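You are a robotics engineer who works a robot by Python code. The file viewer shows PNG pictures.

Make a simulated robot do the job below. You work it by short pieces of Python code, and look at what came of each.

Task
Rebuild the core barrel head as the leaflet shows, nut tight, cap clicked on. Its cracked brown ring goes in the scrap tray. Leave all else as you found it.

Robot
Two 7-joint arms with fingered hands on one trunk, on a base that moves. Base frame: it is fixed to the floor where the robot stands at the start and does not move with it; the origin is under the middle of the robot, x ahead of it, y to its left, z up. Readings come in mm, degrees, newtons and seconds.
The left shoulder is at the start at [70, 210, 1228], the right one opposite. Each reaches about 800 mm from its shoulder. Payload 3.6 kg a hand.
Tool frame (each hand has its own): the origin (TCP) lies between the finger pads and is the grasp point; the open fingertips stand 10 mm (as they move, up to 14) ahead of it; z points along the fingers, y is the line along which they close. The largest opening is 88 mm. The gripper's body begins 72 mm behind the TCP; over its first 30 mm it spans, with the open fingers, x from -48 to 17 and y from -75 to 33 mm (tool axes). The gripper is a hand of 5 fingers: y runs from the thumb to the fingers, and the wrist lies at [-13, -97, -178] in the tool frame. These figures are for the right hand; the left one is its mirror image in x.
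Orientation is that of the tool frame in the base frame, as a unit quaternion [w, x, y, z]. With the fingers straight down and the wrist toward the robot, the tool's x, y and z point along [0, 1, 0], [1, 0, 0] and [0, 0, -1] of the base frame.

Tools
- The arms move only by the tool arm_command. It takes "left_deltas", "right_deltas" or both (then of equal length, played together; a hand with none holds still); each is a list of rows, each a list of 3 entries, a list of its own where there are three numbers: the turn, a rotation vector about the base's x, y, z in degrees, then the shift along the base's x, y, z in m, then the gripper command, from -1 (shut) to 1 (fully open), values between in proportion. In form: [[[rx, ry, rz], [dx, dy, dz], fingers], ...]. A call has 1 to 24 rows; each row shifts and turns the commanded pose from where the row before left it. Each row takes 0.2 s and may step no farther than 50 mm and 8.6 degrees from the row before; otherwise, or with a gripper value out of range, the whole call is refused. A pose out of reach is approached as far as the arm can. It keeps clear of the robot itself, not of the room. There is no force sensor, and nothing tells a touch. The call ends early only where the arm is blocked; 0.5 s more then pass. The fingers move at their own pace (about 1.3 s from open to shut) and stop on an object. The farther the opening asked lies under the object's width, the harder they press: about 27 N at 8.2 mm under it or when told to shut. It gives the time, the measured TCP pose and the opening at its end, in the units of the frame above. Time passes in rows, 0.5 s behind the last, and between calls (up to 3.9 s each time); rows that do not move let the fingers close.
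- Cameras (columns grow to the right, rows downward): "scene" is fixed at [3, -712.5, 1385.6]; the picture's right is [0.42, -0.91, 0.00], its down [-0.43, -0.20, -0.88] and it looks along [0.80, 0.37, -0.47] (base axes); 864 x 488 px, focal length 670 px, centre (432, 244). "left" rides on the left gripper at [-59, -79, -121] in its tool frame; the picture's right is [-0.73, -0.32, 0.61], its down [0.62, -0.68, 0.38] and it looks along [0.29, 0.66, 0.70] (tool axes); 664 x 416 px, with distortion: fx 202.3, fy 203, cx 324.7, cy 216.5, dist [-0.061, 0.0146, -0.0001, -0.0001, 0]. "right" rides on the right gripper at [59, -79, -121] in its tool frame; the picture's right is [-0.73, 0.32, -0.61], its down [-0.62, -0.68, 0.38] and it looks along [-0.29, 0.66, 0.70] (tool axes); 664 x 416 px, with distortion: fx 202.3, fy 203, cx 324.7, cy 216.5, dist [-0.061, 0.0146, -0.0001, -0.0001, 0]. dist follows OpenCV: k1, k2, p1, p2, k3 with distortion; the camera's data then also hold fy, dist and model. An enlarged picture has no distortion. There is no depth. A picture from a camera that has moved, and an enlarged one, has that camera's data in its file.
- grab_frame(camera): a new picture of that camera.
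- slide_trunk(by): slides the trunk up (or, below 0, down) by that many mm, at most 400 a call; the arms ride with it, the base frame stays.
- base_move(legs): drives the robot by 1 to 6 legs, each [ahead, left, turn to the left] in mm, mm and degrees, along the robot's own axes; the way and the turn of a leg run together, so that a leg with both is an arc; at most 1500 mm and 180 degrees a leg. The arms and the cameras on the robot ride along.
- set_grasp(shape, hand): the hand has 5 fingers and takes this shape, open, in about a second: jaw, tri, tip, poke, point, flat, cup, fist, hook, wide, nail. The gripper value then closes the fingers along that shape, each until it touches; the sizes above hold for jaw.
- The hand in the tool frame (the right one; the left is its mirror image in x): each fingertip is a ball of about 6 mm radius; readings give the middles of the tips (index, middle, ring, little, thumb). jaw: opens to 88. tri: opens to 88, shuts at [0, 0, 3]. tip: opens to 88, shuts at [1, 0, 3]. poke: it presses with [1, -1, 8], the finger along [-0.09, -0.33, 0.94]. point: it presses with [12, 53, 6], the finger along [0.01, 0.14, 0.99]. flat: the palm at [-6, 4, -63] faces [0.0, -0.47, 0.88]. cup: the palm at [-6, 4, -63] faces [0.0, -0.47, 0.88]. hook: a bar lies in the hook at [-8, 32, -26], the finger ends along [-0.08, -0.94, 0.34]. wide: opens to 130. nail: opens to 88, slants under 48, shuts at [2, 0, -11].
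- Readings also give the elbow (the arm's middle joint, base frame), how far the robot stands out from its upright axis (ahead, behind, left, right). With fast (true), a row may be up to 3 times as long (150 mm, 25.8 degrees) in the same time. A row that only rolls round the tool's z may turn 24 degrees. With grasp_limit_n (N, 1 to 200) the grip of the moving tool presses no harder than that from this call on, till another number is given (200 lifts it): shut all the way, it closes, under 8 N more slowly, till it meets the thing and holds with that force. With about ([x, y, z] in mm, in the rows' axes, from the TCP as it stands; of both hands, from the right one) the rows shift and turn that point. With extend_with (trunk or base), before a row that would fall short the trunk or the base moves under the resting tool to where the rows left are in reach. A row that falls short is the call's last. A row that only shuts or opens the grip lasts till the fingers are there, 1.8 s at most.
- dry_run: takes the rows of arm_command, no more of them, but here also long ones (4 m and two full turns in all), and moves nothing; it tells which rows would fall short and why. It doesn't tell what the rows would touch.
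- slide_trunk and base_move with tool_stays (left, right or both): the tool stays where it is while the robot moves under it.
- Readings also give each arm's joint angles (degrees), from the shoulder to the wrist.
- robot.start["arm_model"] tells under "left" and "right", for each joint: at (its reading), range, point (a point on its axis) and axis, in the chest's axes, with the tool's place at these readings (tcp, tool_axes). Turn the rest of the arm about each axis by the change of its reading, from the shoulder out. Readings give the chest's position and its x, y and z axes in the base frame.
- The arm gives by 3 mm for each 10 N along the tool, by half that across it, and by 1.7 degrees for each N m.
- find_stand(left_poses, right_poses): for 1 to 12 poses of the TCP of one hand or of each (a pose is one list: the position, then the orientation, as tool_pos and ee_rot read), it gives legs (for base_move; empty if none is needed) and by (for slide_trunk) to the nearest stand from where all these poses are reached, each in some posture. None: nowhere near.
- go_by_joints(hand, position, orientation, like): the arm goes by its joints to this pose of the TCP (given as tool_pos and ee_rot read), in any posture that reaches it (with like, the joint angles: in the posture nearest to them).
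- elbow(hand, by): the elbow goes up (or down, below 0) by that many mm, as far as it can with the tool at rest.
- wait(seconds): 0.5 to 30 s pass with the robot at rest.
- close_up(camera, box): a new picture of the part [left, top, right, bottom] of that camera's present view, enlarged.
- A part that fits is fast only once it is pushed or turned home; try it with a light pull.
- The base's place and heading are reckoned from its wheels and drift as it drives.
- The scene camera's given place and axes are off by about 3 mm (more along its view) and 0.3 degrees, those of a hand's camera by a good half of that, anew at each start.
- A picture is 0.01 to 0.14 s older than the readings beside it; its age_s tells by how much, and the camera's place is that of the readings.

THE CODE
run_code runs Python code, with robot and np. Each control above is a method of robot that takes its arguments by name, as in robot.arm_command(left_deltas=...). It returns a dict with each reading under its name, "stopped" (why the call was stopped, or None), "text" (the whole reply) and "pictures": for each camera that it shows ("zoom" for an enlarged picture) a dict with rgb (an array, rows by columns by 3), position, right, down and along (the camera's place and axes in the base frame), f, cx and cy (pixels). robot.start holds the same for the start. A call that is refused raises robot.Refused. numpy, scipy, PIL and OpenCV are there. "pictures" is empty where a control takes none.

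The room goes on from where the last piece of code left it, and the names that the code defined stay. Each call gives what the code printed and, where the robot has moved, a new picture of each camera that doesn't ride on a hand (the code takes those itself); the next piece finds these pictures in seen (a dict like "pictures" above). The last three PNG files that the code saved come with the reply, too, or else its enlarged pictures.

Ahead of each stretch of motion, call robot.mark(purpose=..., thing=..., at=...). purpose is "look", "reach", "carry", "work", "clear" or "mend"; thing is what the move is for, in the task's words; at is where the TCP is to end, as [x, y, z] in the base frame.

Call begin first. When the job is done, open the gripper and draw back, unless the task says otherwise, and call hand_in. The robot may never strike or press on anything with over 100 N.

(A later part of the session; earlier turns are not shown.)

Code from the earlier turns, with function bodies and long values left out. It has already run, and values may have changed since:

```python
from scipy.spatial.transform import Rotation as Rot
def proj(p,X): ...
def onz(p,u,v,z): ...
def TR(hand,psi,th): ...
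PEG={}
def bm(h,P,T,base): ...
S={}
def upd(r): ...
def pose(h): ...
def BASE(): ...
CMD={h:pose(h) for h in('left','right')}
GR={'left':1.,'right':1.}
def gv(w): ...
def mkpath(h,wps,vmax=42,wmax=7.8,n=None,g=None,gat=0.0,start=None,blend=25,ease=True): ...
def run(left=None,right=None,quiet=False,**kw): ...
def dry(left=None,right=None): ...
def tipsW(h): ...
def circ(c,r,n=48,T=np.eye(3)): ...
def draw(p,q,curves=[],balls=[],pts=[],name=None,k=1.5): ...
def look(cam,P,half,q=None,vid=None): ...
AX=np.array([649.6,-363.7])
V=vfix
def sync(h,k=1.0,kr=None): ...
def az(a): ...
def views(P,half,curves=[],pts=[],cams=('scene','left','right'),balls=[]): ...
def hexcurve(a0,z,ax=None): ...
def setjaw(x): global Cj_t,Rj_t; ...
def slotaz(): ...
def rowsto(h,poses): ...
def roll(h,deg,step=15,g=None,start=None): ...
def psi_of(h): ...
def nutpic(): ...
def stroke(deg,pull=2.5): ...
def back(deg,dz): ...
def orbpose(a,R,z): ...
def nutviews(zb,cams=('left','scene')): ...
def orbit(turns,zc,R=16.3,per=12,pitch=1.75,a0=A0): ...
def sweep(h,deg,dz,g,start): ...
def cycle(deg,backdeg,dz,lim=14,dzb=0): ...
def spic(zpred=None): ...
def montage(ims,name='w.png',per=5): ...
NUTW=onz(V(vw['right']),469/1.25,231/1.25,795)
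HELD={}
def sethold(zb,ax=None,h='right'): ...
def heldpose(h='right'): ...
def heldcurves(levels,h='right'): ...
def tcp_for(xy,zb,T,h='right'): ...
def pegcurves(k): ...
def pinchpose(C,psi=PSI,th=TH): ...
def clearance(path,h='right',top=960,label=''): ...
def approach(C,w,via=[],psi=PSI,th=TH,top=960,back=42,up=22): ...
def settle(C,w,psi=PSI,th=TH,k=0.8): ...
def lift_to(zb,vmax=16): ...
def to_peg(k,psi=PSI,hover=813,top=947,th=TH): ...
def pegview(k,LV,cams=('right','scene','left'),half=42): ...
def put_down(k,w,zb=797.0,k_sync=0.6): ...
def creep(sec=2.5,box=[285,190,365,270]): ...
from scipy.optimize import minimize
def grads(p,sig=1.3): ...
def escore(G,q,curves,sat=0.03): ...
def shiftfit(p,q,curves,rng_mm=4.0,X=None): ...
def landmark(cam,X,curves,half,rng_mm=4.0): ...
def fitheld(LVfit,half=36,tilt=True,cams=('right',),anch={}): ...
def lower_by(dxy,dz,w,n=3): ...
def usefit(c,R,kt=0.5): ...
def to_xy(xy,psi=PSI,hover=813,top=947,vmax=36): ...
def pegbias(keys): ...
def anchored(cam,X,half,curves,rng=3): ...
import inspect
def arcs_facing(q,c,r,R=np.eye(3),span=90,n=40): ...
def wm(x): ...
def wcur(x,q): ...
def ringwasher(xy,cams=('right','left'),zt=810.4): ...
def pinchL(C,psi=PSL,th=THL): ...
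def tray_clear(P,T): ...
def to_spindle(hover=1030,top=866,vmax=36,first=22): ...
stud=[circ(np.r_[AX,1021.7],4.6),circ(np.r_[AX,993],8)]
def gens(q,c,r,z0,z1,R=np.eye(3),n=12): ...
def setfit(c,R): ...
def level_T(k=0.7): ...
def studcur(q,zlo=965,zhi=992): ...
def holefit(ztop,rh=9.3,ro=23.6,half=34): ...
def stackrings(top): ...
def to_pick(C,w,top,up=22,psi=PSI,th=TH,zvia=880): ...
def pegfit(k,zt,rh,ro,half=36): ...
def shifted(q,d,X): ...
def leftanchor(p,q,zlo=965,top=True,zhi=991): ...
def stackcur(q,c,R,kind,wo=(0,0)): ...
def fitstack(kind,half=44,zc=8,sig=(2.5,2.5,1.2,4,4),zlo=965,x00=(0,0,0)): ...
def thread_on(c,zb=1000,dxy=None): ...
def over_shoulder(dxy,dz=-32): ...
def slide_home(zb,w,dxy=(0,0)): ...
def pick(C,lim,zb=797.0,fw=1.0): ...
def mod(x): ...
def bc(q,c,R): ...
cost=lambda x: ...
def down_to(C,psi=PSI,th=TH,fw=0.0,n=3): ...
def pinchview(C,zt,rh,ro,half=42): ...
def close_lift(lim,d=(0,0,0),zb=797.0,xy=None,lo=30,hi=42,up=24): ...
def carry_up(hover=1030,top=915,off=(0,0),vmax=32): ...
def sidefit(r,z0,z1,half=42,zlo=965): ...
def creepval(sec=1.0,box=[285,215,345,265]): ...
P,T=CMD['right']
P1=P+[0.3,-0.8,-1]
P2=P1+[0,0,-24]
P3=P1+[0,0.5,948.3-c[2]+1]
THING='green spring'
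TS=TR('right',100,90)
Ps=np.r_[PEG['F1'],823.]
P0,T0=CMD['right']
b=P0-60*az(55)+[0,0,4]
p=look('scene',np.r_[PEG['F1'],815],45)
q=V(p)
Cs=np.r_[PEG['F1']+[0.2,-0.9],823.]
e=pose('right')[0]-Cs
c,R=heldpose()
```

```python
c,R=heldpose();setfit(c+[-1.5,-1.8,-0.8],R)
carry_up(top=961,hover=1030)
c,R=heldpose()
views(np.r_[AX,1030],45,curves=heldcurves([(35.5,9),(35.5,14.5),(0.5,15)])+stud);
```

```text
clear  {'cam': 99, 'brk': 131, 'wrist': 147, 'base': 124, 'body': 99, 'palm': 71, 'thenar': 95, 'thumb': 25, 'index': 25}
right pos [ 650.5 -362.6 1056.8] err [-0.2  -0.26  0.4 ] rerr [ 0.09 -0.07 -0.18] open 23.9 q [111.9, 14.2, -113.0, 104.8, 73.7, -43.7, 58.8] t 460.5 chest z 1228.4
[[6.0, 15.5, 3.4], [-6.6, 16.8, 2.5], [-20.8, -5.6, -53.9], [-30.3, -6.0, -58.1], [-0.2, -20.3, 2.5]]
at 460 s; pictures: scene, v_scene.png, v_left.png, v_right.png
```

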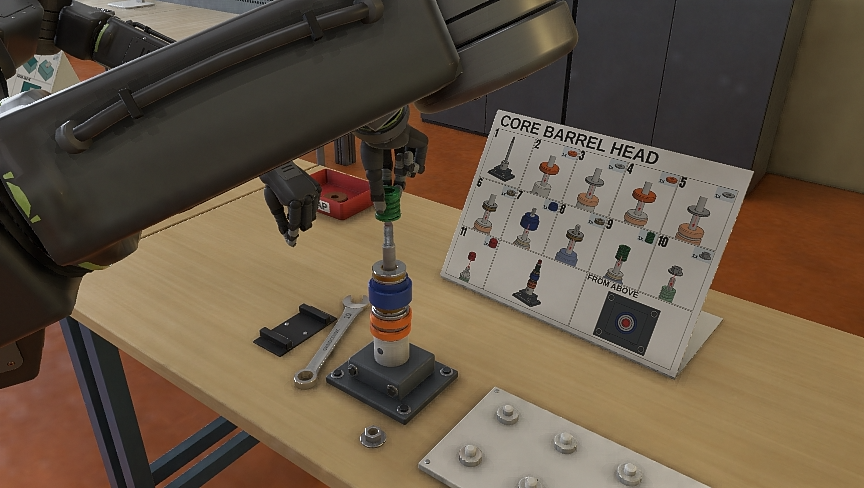

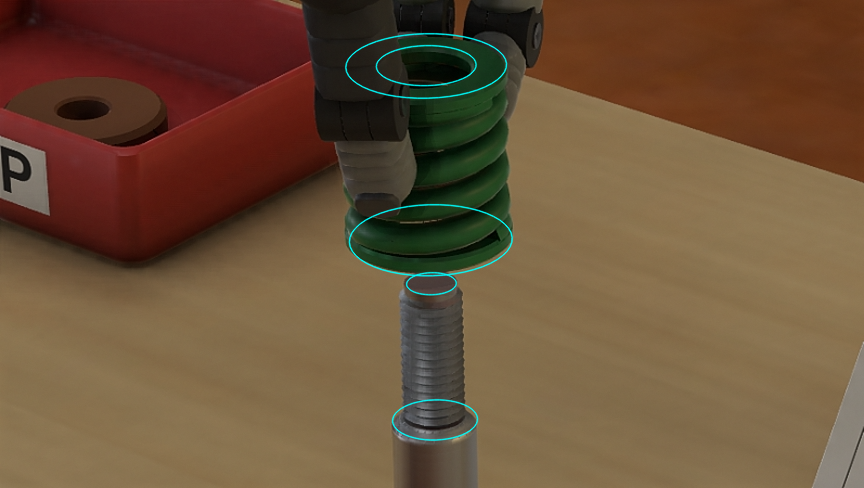

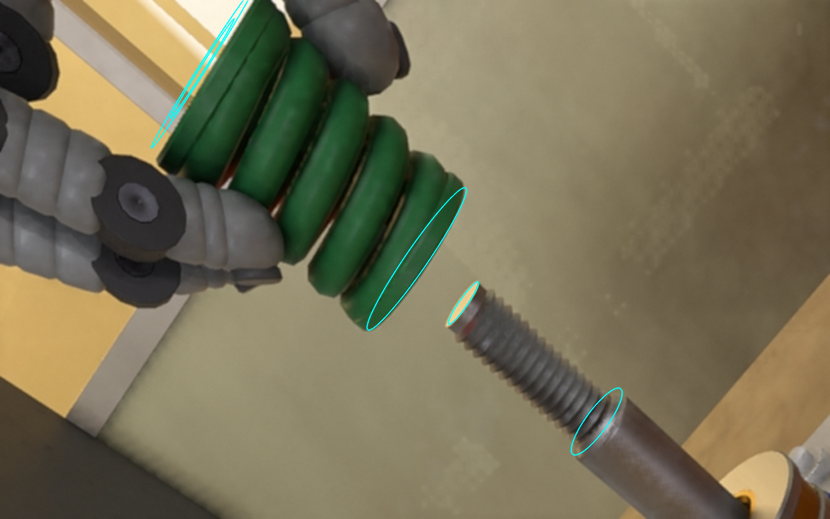

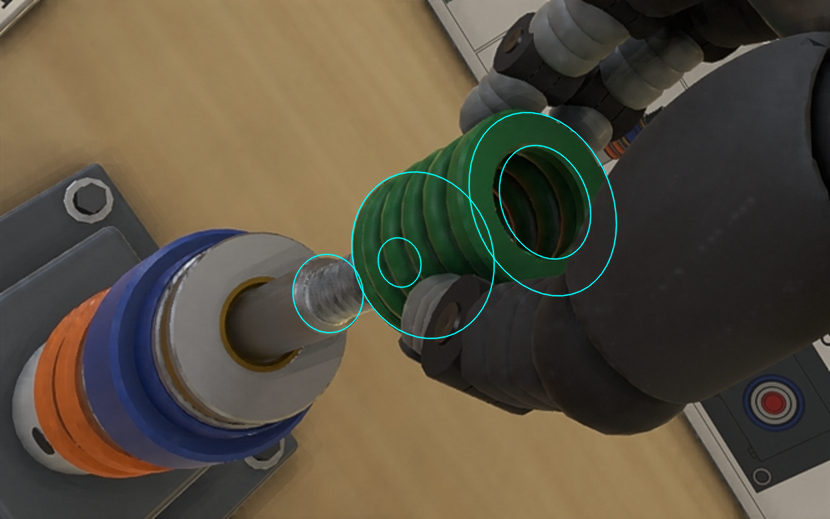

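```python
P,T=CMD['right'];c,_=heldpose();run(right=mkpath('right',[(P+[0.2,0.1,997-c[2]],T)],vmax=11))
views(np.r_[AX,1005],42,curves=heldcurves([(35,9),(35,14.5),(0.5,15)])+stud,cams=('scene','left'));print(heldpose()[0][:2]-AX)
```

```text
right pos [ 649.9 -360.6 1023. ] err [-1.    1.64  0.  ] rerr [-0.   -0.   -0.18] open 23.9 q [107.9, 13.5, -114.5, 104.4, 67.5, -42.7, 62.1] t 461.9 chest z 1228.4
[-0.81  1.74]
at 462 s; pictures: scene, v_scene.png, v_left.png
```

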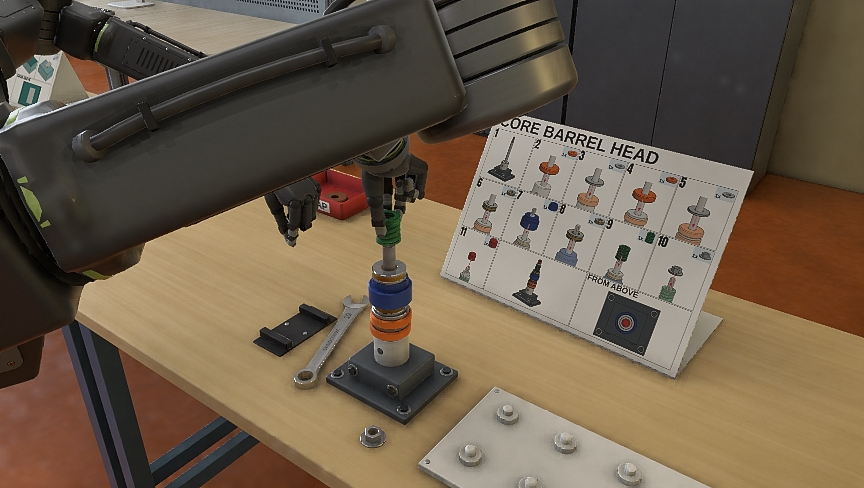

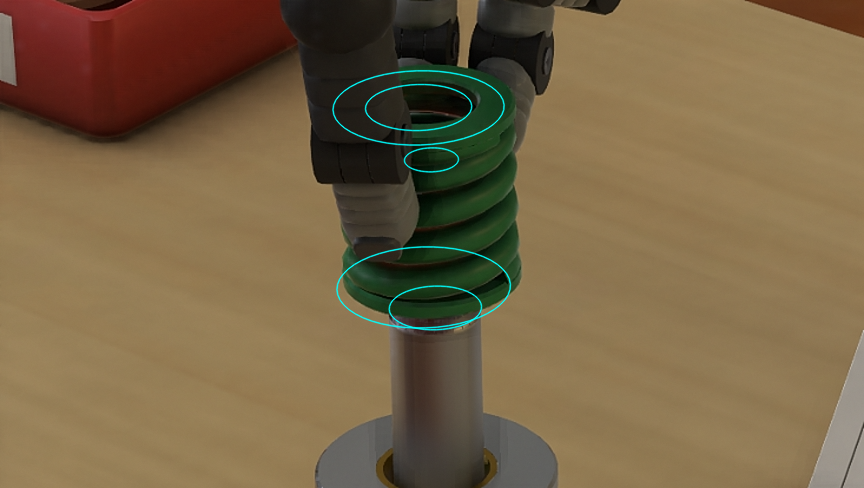

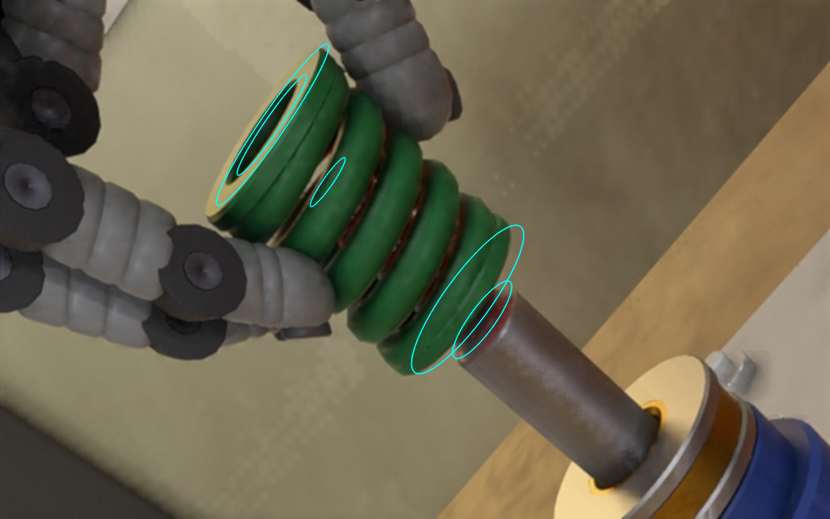

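```python
P,T=CMD['right'];P1=P+[-0.2,-0.6,-1];P2=P1+[0,0,-35.2]
p=[(P1,T,-1)]+mkpath('right',[(P2,T)],vmax=8,start=(P1,T));p+=[(P2,T,-1),(P2,T,gv(52))]
run(right=p)
views(np.r_[AX,985],48,curves=[circ(np.r_[AX,961],15),circ(np.r_[AX,995.3],14.5)]+stud,cams=('scene','left'));
```

```text
right pos [ 648.4 -363.   988.4] err [-2.3  -0.16  1.6 ] rerr [ 0.09 -0.07 -0.18] open 51.0 q [104.0, 12.8, -116.9, 103.7, 60.9, -41.3, 65.8] t 465.2 chest z 1228.7
at 465 s; pictures: scene, v_scene.png, v_left.png
```

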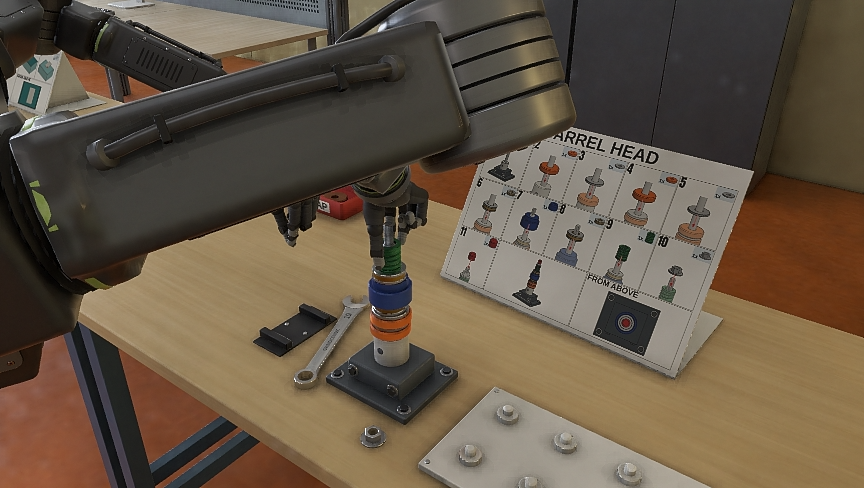

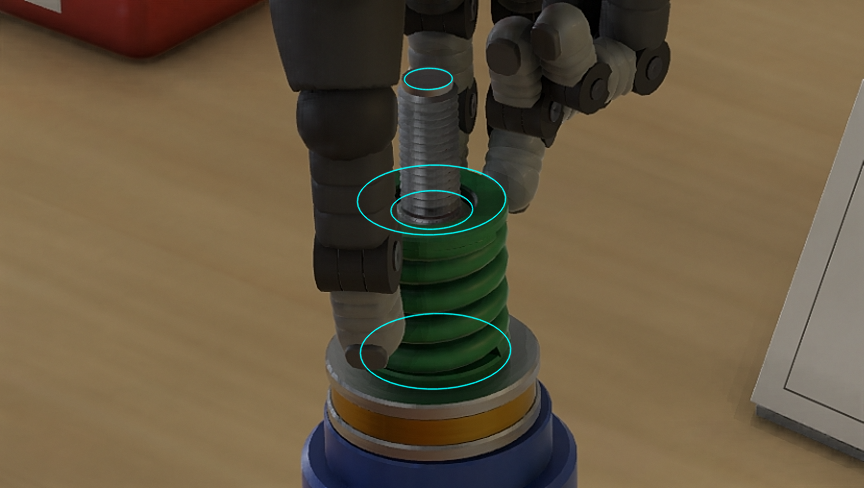

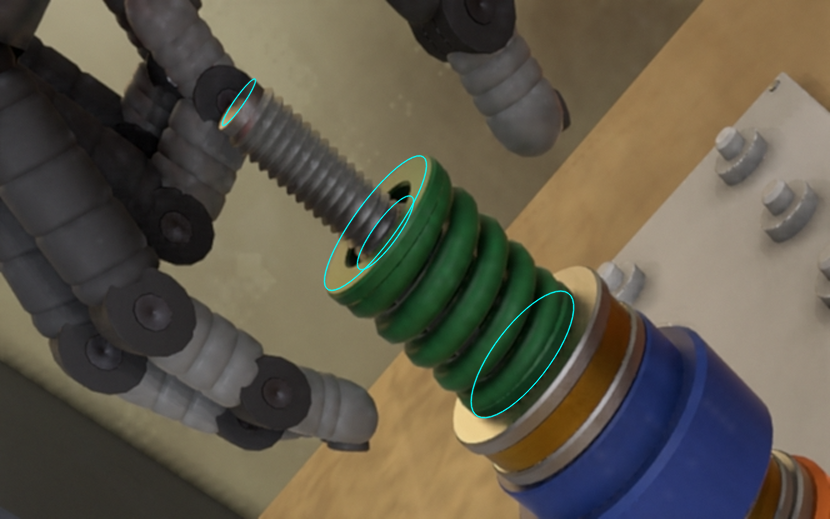

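```python
print(NUTW)
def hexc(c,a,z,r=10.97): return np.array([np.r_[c[:2],z]+r*az(a+60*k) for k in range(7)])
views(np.r_[NUTW[:2],788],26,curves=[circ(np.r_[NUTW[:2],785],16)]);
```

```text
[ 542.57 -395.89  795.  ]
at 465 s; pictures: v_scene.png, v_left.png, v_right.png
```

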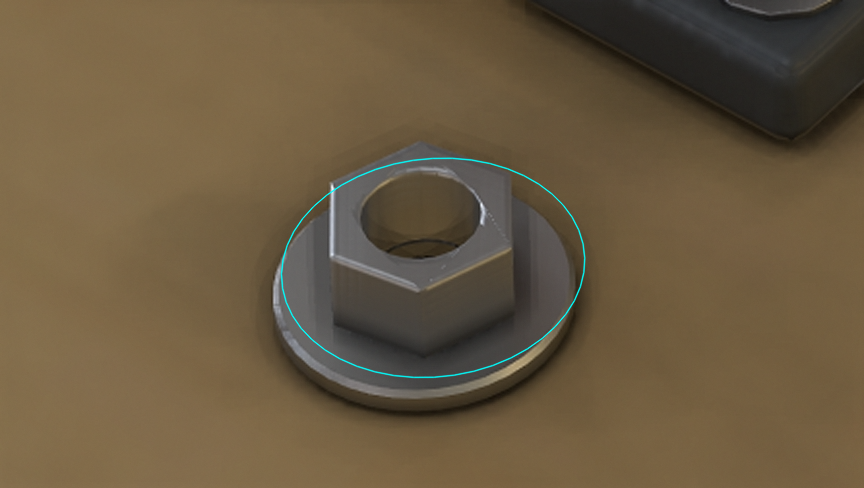

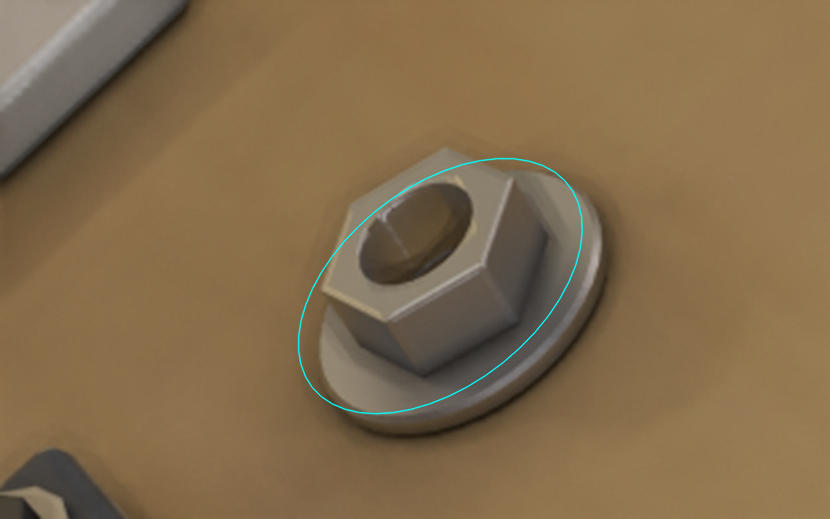

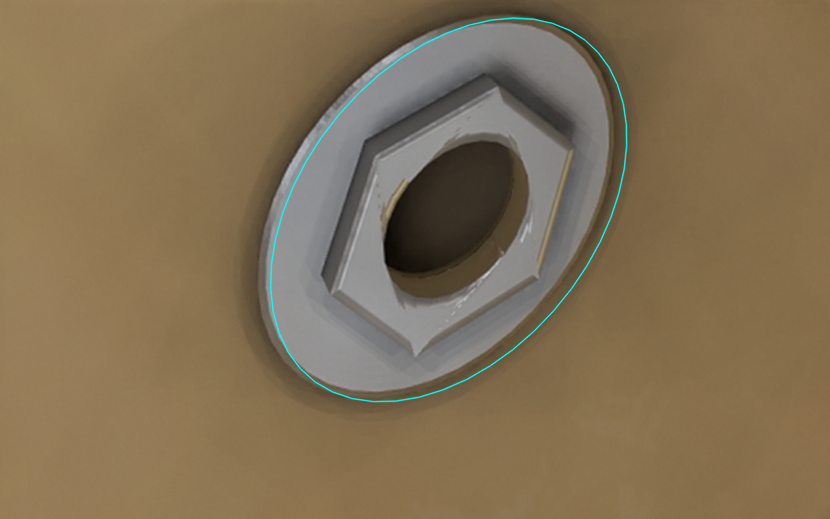

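```python
X=np.r_[NUTW[:2],788]
ps={c:look(c,X,26) for c in('scene','left','right')};qs={c:V(ps[c]) for c in ps}
pix={'scene':np.array([(422,290),(512,248),(510,177),(420,142),(330,183),(331,255)],float),
     'left':(np.array([(390,322),(485,266),(513,178),(445,148),(351,204),(322,290)],float)+.5)/1.25-.5,
     'right':(np.array([(416,356),(539,277),(573,149),(498,85),(373,157),(332,293)],float)+.5)/1.25-.5}
for c in pix:
    W=np.array([onz(qs[c],*uv,793.5) for uv in pix[c]]);m=W.mean(0);a=np.degrees(np.arctan2(*(W-m)[:,[1,0]].T));print(c,m,(a%60).round(1),np.linalg.norm(W-m,axis=1).round(1))
from scipy.optimize import least_squares
def res(x): return np.concatenate([(proj(qs[c],x)[0]-pix[c].mean(0))*np.linalg.norm(x-qs[c]['position'])/qs[c]['f'] for c in pix])
s=least_squares(res,X);print(s.x,s.fun)
b=BASE()
print([(psi,bm('right',np.array([541,-396,794.]),TR('right',psi,90),b)) for psi in range(30,200,15)])
```

```text
scene [ 540.87 -395.75  793.5 ] [30.5 30.2 27.8 30.3 30.2 28.4] [10.8 10.9 10.6 10.9 11.  10.7]
left [ 542.07 -393.99  793.5 ] [32.3 30.1 29.9 31.3 30.1 29.7] [10.9 11.1 10.8 10.9 11.1 10.9]
right [ 542.1  -394.97  793.5 ] [30.5 30.7 29.6 29.8 30.7 30.1] [10.9 10.9 10.7 11.  11.  10.8]
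[ 541.81 -395.16  792.41] [-0.01 -0.03 -0.19  0.15 -0.12  0.08]
[(30, 5), (45, 8), (60, 11), (75, 19), (90, 28), (105, 37), (120, 40), (135, 45), (150, 44), (165, 40), (180, 31), (195, 26)]
at 465 s; pictures: 1177_zoom.png, 1179_zoom.png, 1181_zoom.png
```

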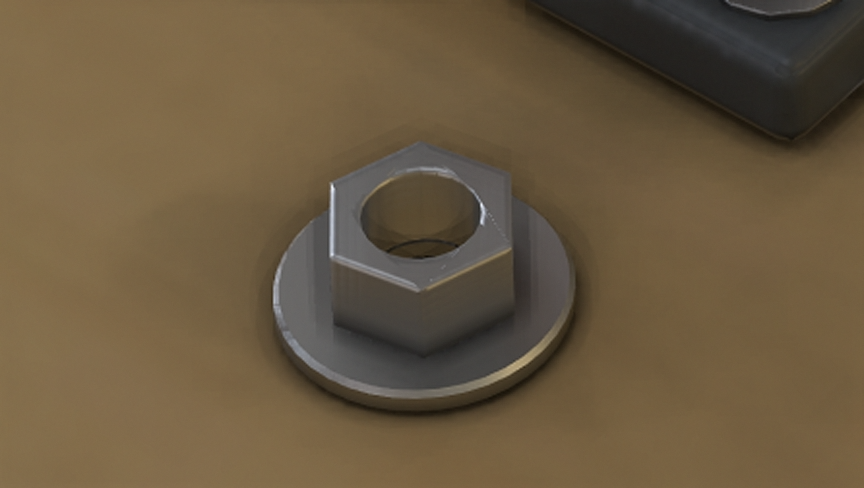

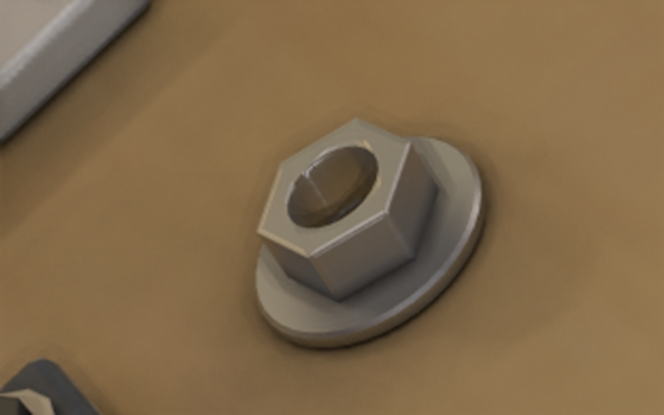

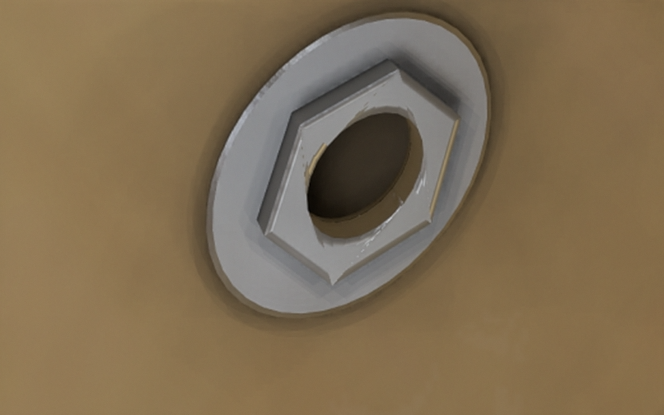

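```python
THING='nut';TN=TR('right',150,90);Pn=np.array([541.8,-395.2,794.0])
robot.mark(purpose='reach',thing='nut',at=list(Pn))
sync('right',0.3,0.5);P0,T0=CMD['right']
p=mkpath('right',[(P0+[0,0,58],T0),(np.array([575,-392,1045.]),TR('right',120,90)),(Pn+[-6,0,110],TN),(Pn+[0,0,22],TN)],vmax=38,g=gv(40),gat=0.4);clearance(p,top=996)
r=dry(right=p)
if 'every row is in reach' in r['text']:
    run(right=p)
    views(Pn,40,curves=[hexcurve(30,792.4,Pn[:2])],balls=tipsW('right')[[0,1,4]]);
```

```text
clear  {'cam': 116, 'brk': 125, 'wrist': 112, 'base': 92, 'body': 49, 'palm': 20, 'thenar': 48, 'thumb': 1, 'index': 1}
12 rows: every row is in reach
right fingertips at the last pose, as now bent (base frame): [[550.0, -364.0, 812.0], [563.0, -372.0, 811.0], [557.0, -411.0, 862.0], [565.0, -417.0, 867.0], [525.0, -424.0, 812.0]]
right pos [ 540.9 -393.2  815.1] err [-0.9  2.  -0.9] rerr [ 0.11 -0.03 -0.13] open 40.4 q [79.9, 26.0, -121.3, 96.5, 100.1, -22.2, -37.0] t 468.1 chest z 1226.3
at 468 s; pictures: scene, v_scene.png, v_left.png, v_right.png
```

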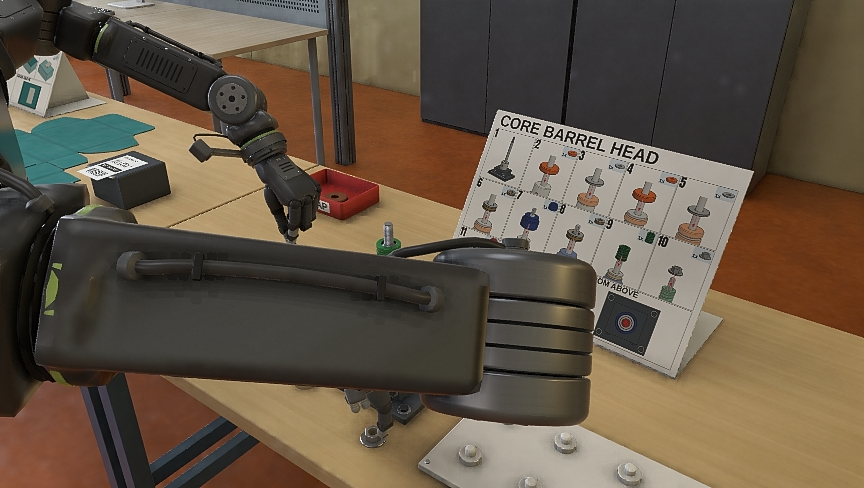

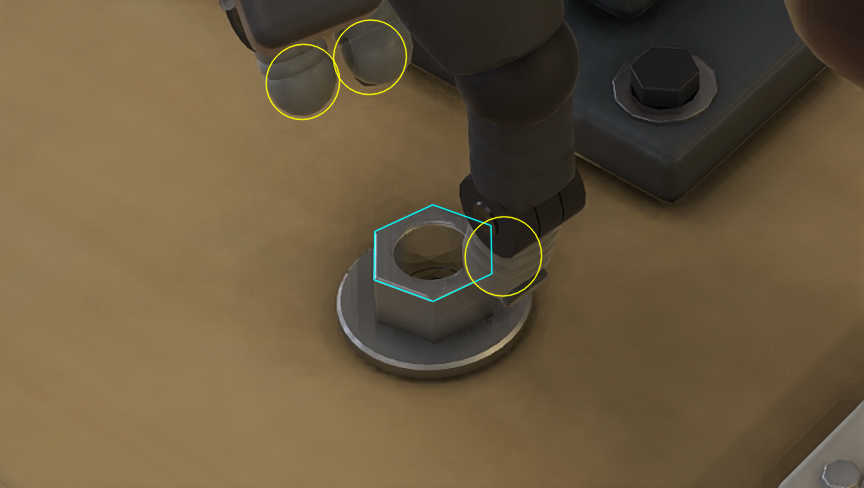

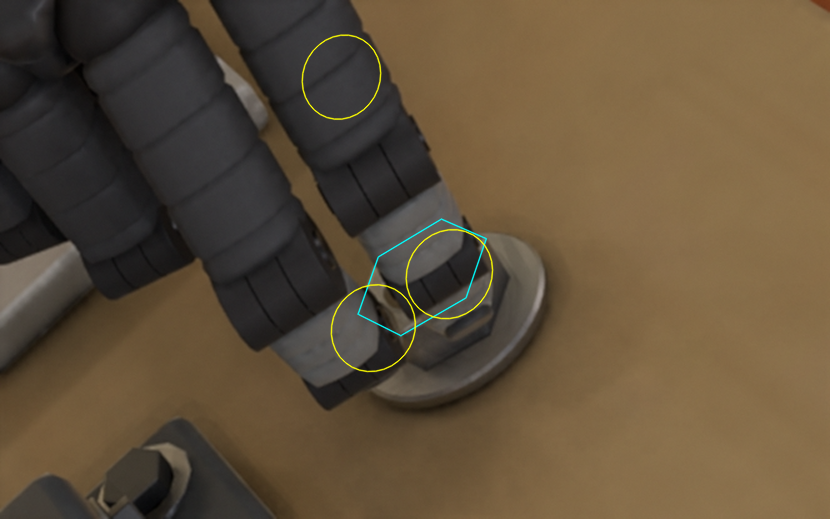

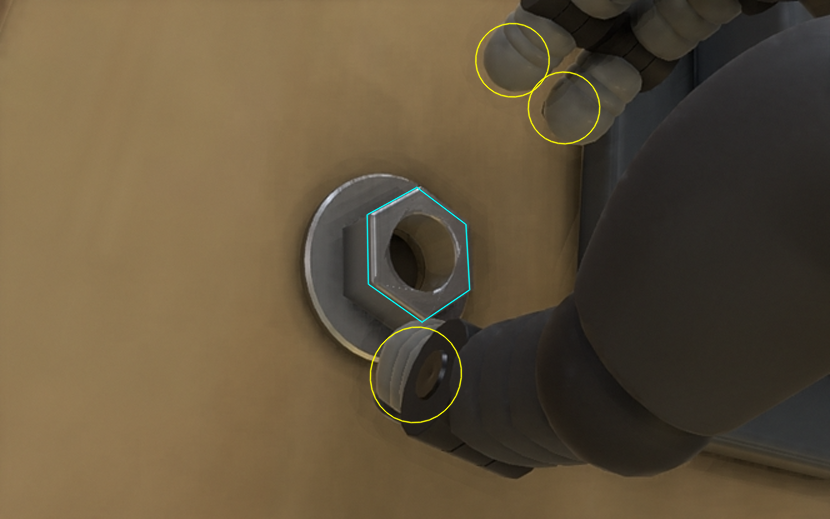

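```python
sync('right',0.6,0.5);Pn=np.array([541.9,-395.0,793.2])
run(right=mkpath('right',[(Pn,TN)],n=4,g=gv(32)));print(tipsW('right')[[0,1,4]])
views(Pn,34,curves=[hexcurve(30,792.4,[541.8,-395.2])],balls=tipsW('right')[[0,1,4]],cams=('scene','right'));
```

```text
right pos [ 542.  -395.8  793.5] err [ 0.1 -0.8  0.3] rerr [-0.03 -0.11 -0.13] open 33.2 q [76.2, 25.6, -120.3, 93.1, 100.8, -22.0, -40.6] t 469.3 chest z 1226.4
[[ 547.12 -373.45  791.  ]
 [ 558.91 -379.83  790.42]
 [ 530.9  -414.33  791.69]]
at 469 s; pictures: scene, v_scene.png, v_right.png
```

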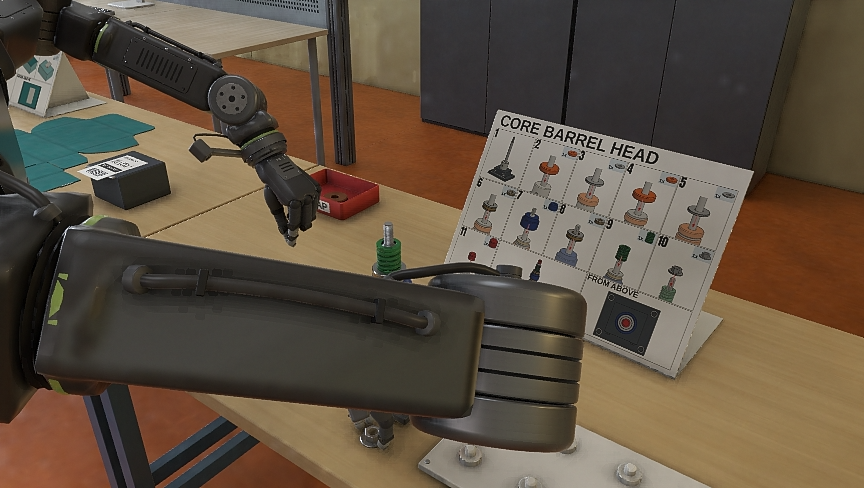

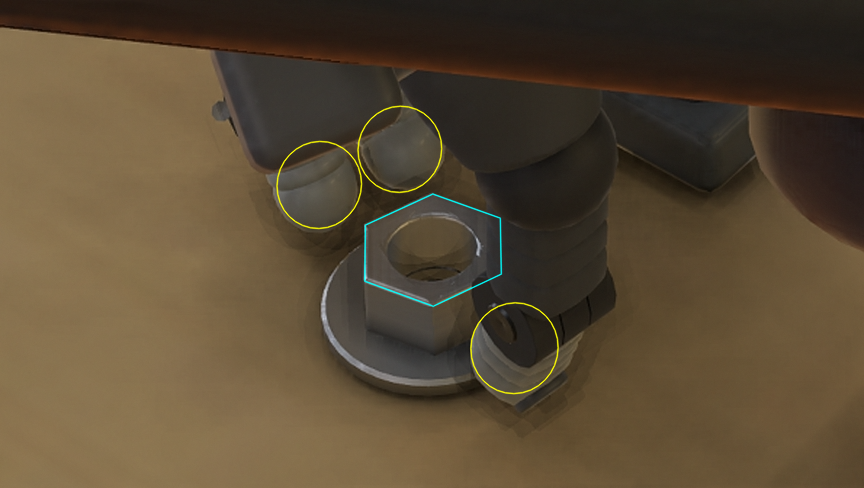

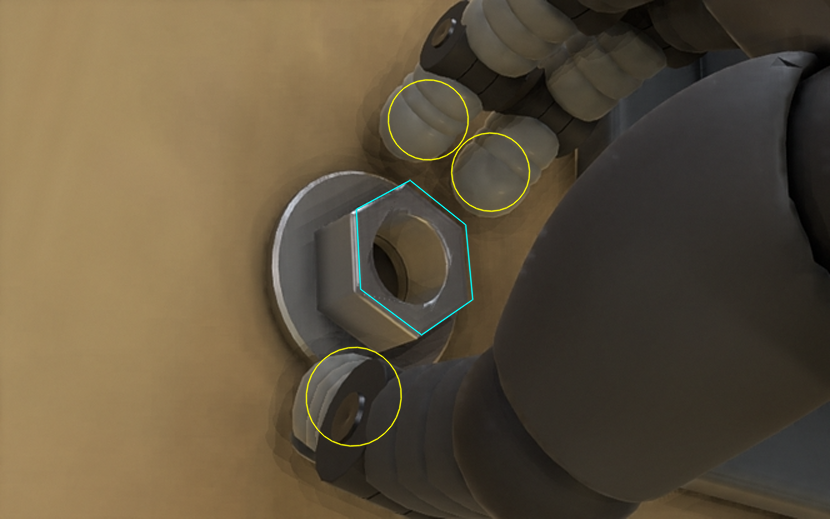

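```python
ZB=1002.3
close_lift(8,np.array([0,0,-1.4]),zb=780.7,xy=np.array([541.8,-395.2]),lo=10,hi=24,up=25)
NL=[(0,16),(2.3,15.5),(11.7,6.4)]
c,R=heldpose();views(c+[0,0,8],30,curves=heldcurves(NL),balls=tipsW('right')[[0,1,4]]);
```

```text
right pos [ 542.1 -395.5  792.3] err [ 0.2 -0.5  0.5] rerr [ 0.08 -0.14 -0.27] open 16.2 q [76.0, 25.7, -120.2, 93.0, 100.8, -22.0, -40.9] t 470.9 chest z 1226.4
[[7.1, 11.3, 3.4], [-6.5, 12.8, 2.5], [-21.4, -6.1, -46.5], [-30.6, -6.8, -52.3], [-0.2, -17.5, 3.4]] [[ 541.67 -382.16  788.92]
 [ 533.46 -410.71  788.86]]
bottom centre in tool [ 0.43  0.08 11.6 ]
right pos [ 541.3 -397.   817.7] err [-0.6 -2.   0.9] rerr [ 0.08 -0.14 -0.27] open 12.9 q [79.4, 27.0, -120.2, 96.9, 99.4, -23.2, -37.1] t 472.1 chest z 1226.3
[[7.5, 9.3, 3.2], [-8.2, 11.7, 3.0], [-21.5, -5.2, -54.5], [-30.9, -4.7, -59.4], [0.4, -14.7, 2.0]]
at 472 s; pictures: scene, v_scene.png, v_left.png, v_right.png
```

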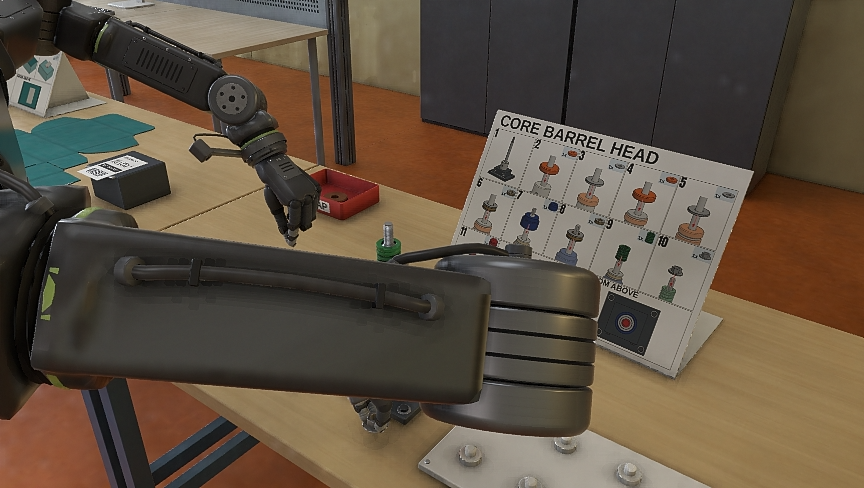

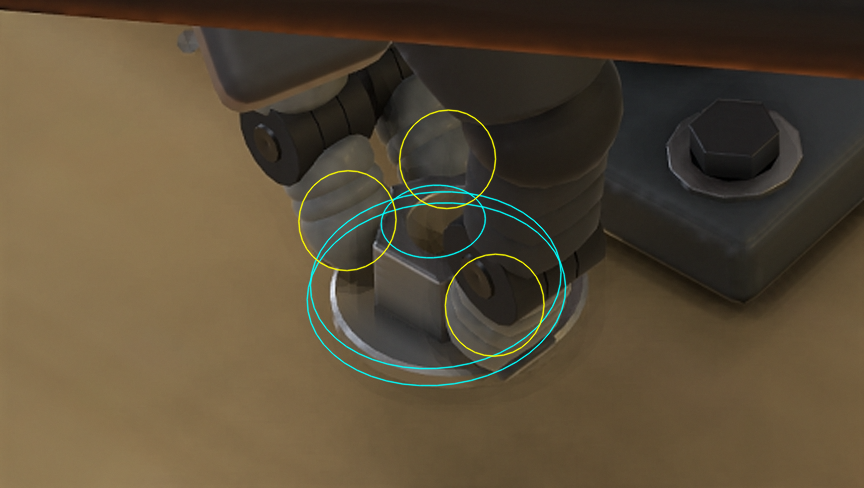

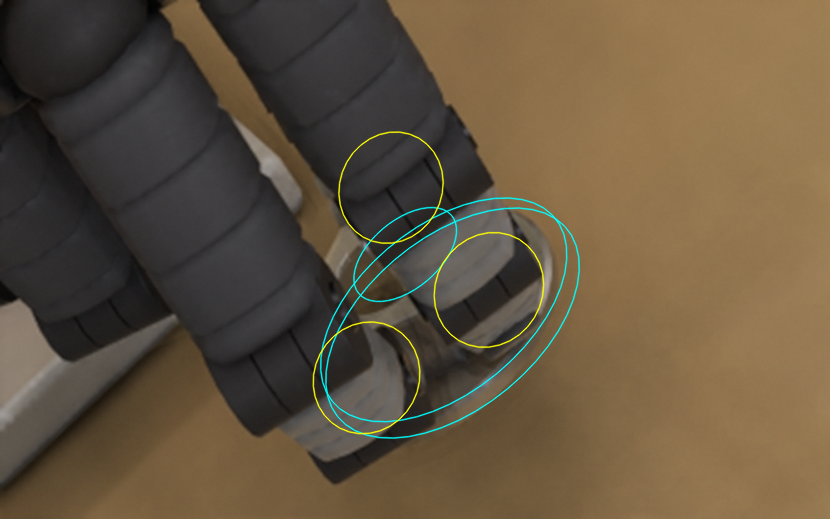

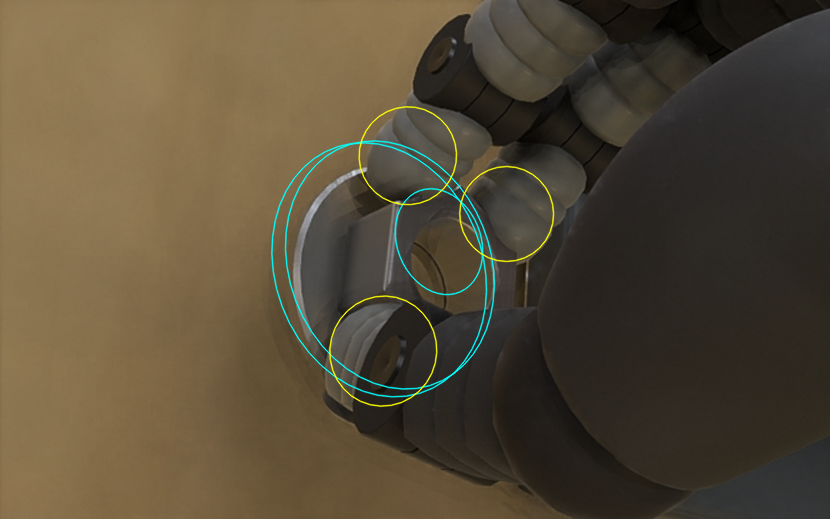

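```python
P,T=pose('right');HELD['right']=(np.array([-0.6,-2.8,11.0]),HELD['right'][1])
P0,T0=CMD['right'];T1=TR('right',190,90);P1,_=tcp_for(AX,1029,T1);robot.mark(purpose='carry',thing='nut',at=list(tcp_for(AX,1002.3,T1)[0]))
p=mkpath('right',[(P0+[-3,0,60],T0),(np.array([570,-388,1040.]),TR('right',172,90)),(P1+[-14,-4,10],T1),(P1,T1)],vmax=32);clearance(p,top=996)
r=dry(right=p)
if 'every row is in reach' in r['text']:
    run(right=p);print(S['right_fingertips'])
    views(np.r_[AX,1028],30,curves=heldcurves(NL)+stud);
```

```text
clear  {'cam': 143, 'brk': 149, 'wrist': 113, 'base': 93, 'body': 57, 'palm': 27, 'thenar': 79, 'thumb': 9, 'index': 9}
11 rows: every row is in reach
right fingertips at the last pose, as now bent (base frame): [[640.0, -355.0, 1037.0], [655.0, -350.0, 1037.0], [670.0, -363.0, 1094.0], [680.0, -362.0, 1099.0], [651.0, -377.0, 1038.0]]
right pos [ 650.1 -363.7 1040.6] err [ 1.58 -2.65  0.6 ] rerr [ 0.   -0.    0.21] open 12.8 q [93.9, 5.0, -97.2, 63.9, 133.1, -77.7, -81.2] t 474.9 chest z 1222.0
[[7.5, 9.3, 3.2], [-8.2, 11.7, 3.0], [-21.9, -3.9, -54.8], [-30.9, -4.7, -59.4], [0.4, -14.7, 2.0]]
at 475 s; pictures: scene, v_scene.png, v_left.png, v_right.png
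```

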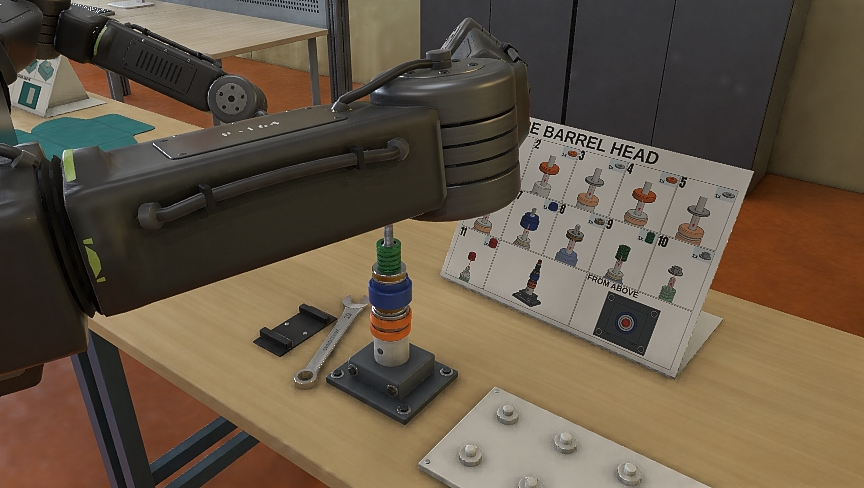

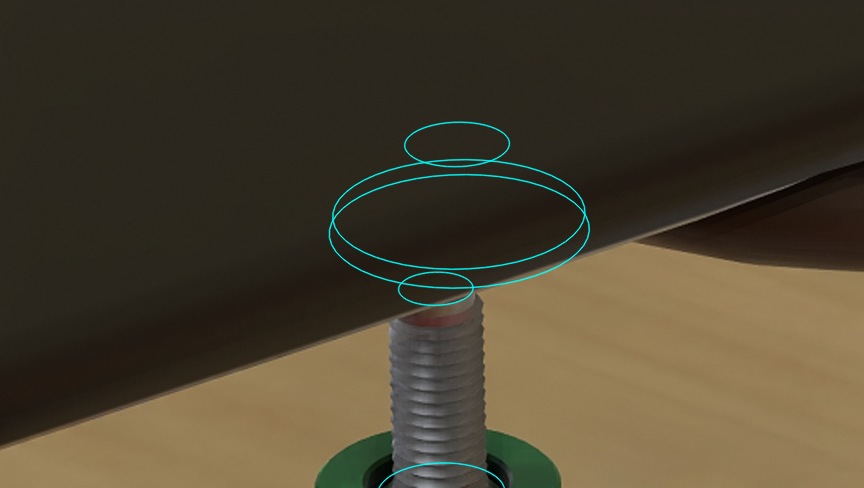

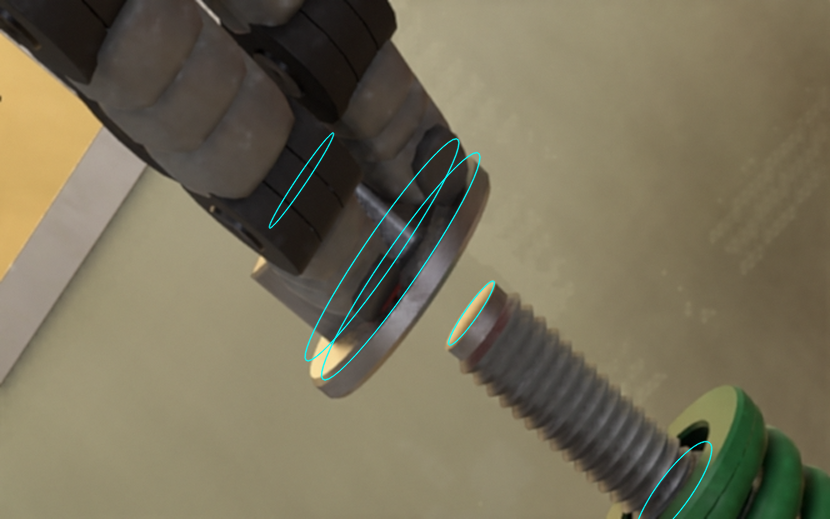

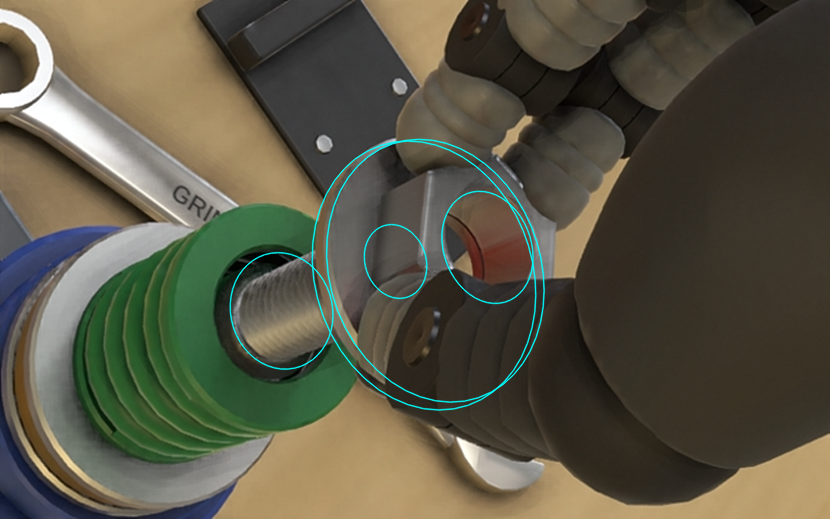

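```python
def nutcur(q,c,R,a):
    A=lambda z,r,sp=85,n=40:arcs_facing(q,c+R@[0,0,z],r,R,span=sp,n=n)
    if q['cam']=='left': return [A(0.2,16,88),A(1.8,16,88),A(2.3,15.4,88)]+gens(q,c,16,0.1,1.9,R,8)
    H=[c+R@(np.r_[0,0,11.7]+10.8*az(a+60*k)) for k in range(7)]
    if q['cam']=='right': return [A(0.2,16,90),A(2.3,15.4,90),circ(c+R@[0,0,11.7],6.4,48,R)]+[np.linspace(H[k],H[k+1],10) for k in range(6)]
    return [A(0.2,16,90),A(2.3,15.4,90)]
def fitnut(a0,cams=('left','right'),sig=(1.5,1.5,1.5,3,3,5)):
    c0,R0=heldpose();R0=np.eye(3);data=[]
    for cam in cams:
        p=look(cam,np.r_[AX,(c0[2]+1018)/2],30);q=V(p);q['cam']=cam
        if cam=='left':
            cur=[circ(np.r_[AX,1021.6],4.6)]*(c0[2]>1022)+gens(q,np.r_[AX,0],5.9,999,min(1016,c0[2]-4),n=24)+[arcs_facing(q,np.r_[AX,994.6],14.4,span=90)]
        else: cur=[arcs_facing(q,np.r_[AX,994.8],14.4,span=120),arcs_facing(q,np.r_[AX,994.8],9.1,span=120)]+gens(q,np.r_[AX,0],5.9,996,1006,n=24)
        q,d,s=shiftfit(p,q,cur,2.5,np.r_[AX,1005]);print(cam,'anchor',d,round(s,2));data.append((p,q,grads(p),cur))
    mod=lambda x:(c0+x[:3],Rot.from_rotvec(np.radians([x[3],x[4],0])).as_matrix(),a0+x[5])
    cost=lambda x:-sum(escore(G,q,nutcur(q,*mod(x))) for p,q,G,_ in data)
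    rng=np.random.default_rng(1);X0=rng.normal(size=(2500,6))*sig;cs=np.array([cost(x) for x in X0]);best=None
    for x0 in X0[np.argsort(cs)[:10]]:
        s=minimize(cost,x0,method='Nelder-Mead',options=dict(xatol=.03,fatol=1e-4,maxfev=700,initial_simplex=x0+np.r_[np.zeros((1,6)),np.diag([.4,.4,.4,2,2,2])]))
        if best is None or s.fun<best.fun: best=s
    c,R,a=mod(best.x);print('nut',best.x,round(-best.fun,2),'off axis',c[:2]-AX,'z',round(c[2],1),'axis',R[:,2],'vertex',round(a,1))
    for p,q,G,cur in data: draw(p,q,curves=nutcur(q,c,R,a)+cur,name='f_'+p['cam']+'.png',k=1.25)
    return c,R,a
c,R,a=fitnut(10)
```

```text
Traceback (most recent call last):
  File "code183", line 25, in <module>
    c,R,a=fitnut(10)
          ~~~~~~^^^^
  File "code183", line 13, in fitnut
    cur=[circ(np.r_[AX,1021.6],4.6)]*(c0[2]>1022)+gens(q,np.r_[AX,0],5.9,999,min(1016,c0[2]-4),n=24)+[arcs_facing(q,np.r_[AX,994.6],14.4,span=90)]
        ~~~~~~~~~~~~~~~~~~~~~~~~~~~~^^~~~~~~~~~~~
TypeError: can't multiply sequence by non-int of type 'numpy.bool'
at 475 s; pictures: 1216_zoom.png
```

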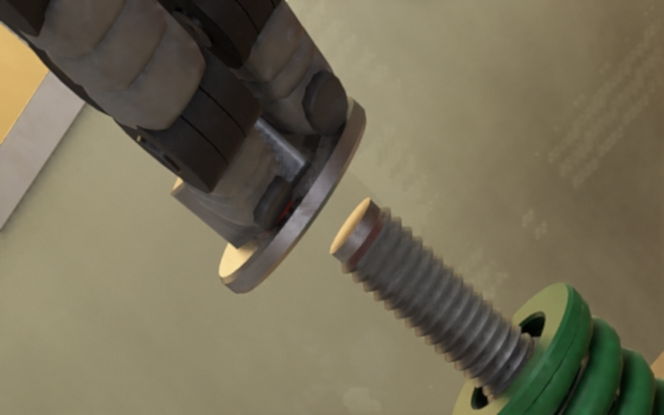

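```python
src=inspect.getsource(fitnut).replace("*(c0[2]>1022)","*int(c0[2]>1022)");exec(src);FITNUT_SRC=src
c,R,a=fitnut(10)
```

```text
left anchor [ 0.06 -0.32] 0.48
right anchor [-2.11  1.37] 0.71
nut [ 1.29  3.31 -1.22 -3.63 -0.57  2.65] 0.98 off axis [2.87 0.66] z 1028.4 axis [-0.01  0.06  1.  ] vertex 12.6
at 475 s; pictures: f_left.png, f_right.png
```

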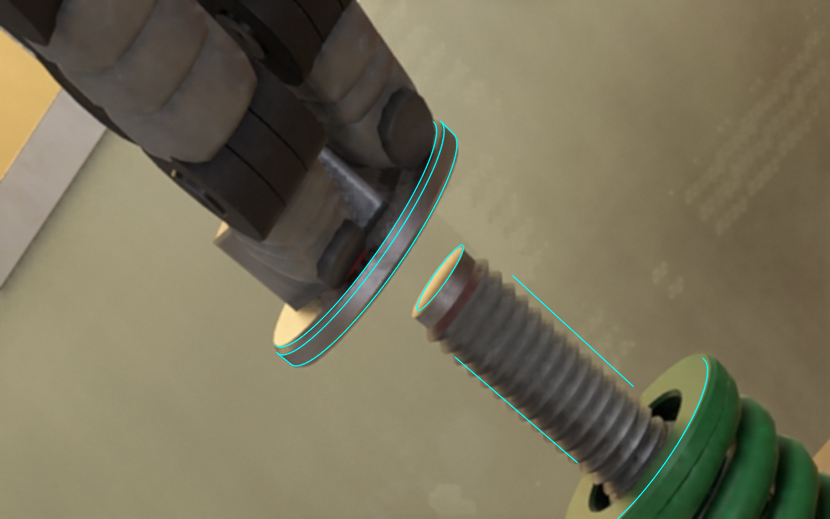

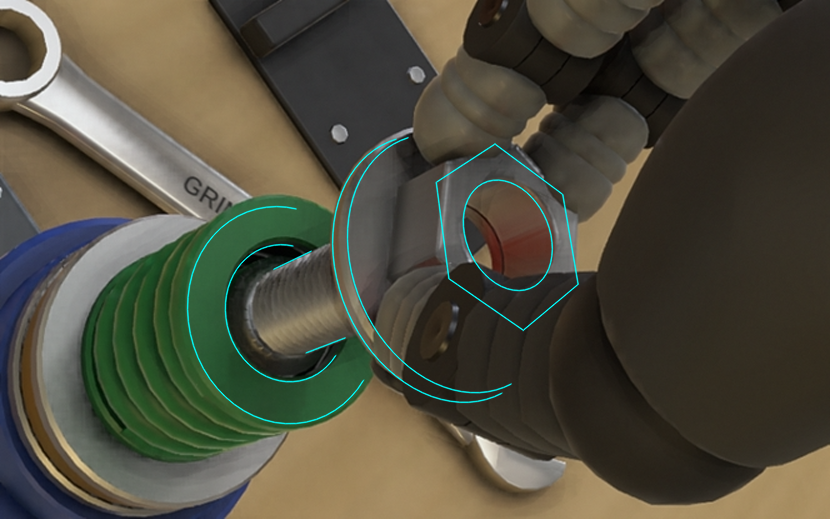

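```python
setfit(c+[-0.4,-0.7,0],R)
P,T=CMD['right'];run(right=mkpath('right',[(P+[-2.4,0.0,-4.0],T)],n=2))
c,R,a=fitnut(12.6,sig=(1.2,1.2,1.2,3,3,3))
```

```text
right pos [ 646.5 -363.4 1035.8] err [ 0.38 -2.35 -0.2 ] rerr [ 0.   -0.   -0.13] open 12.8 q [93.5, 5.6, -97.4, 65.1, 132.6, -76.9, -80.9] t 475.6 chest z 1222.0
left anchor [ 0.37 -0.28] 0.45
right anchor [-0.67  0.28] 0.61
nut [ 2.3   0.45  0.35 -2.18 -0.25 -9.31] 1.04 off axis [1.17 0.69] z 1023.9 axis [-0.    0.04  1.  ] vertex 3.3
at 476 s; pictures: scene, f_left.png, f_right.png
```

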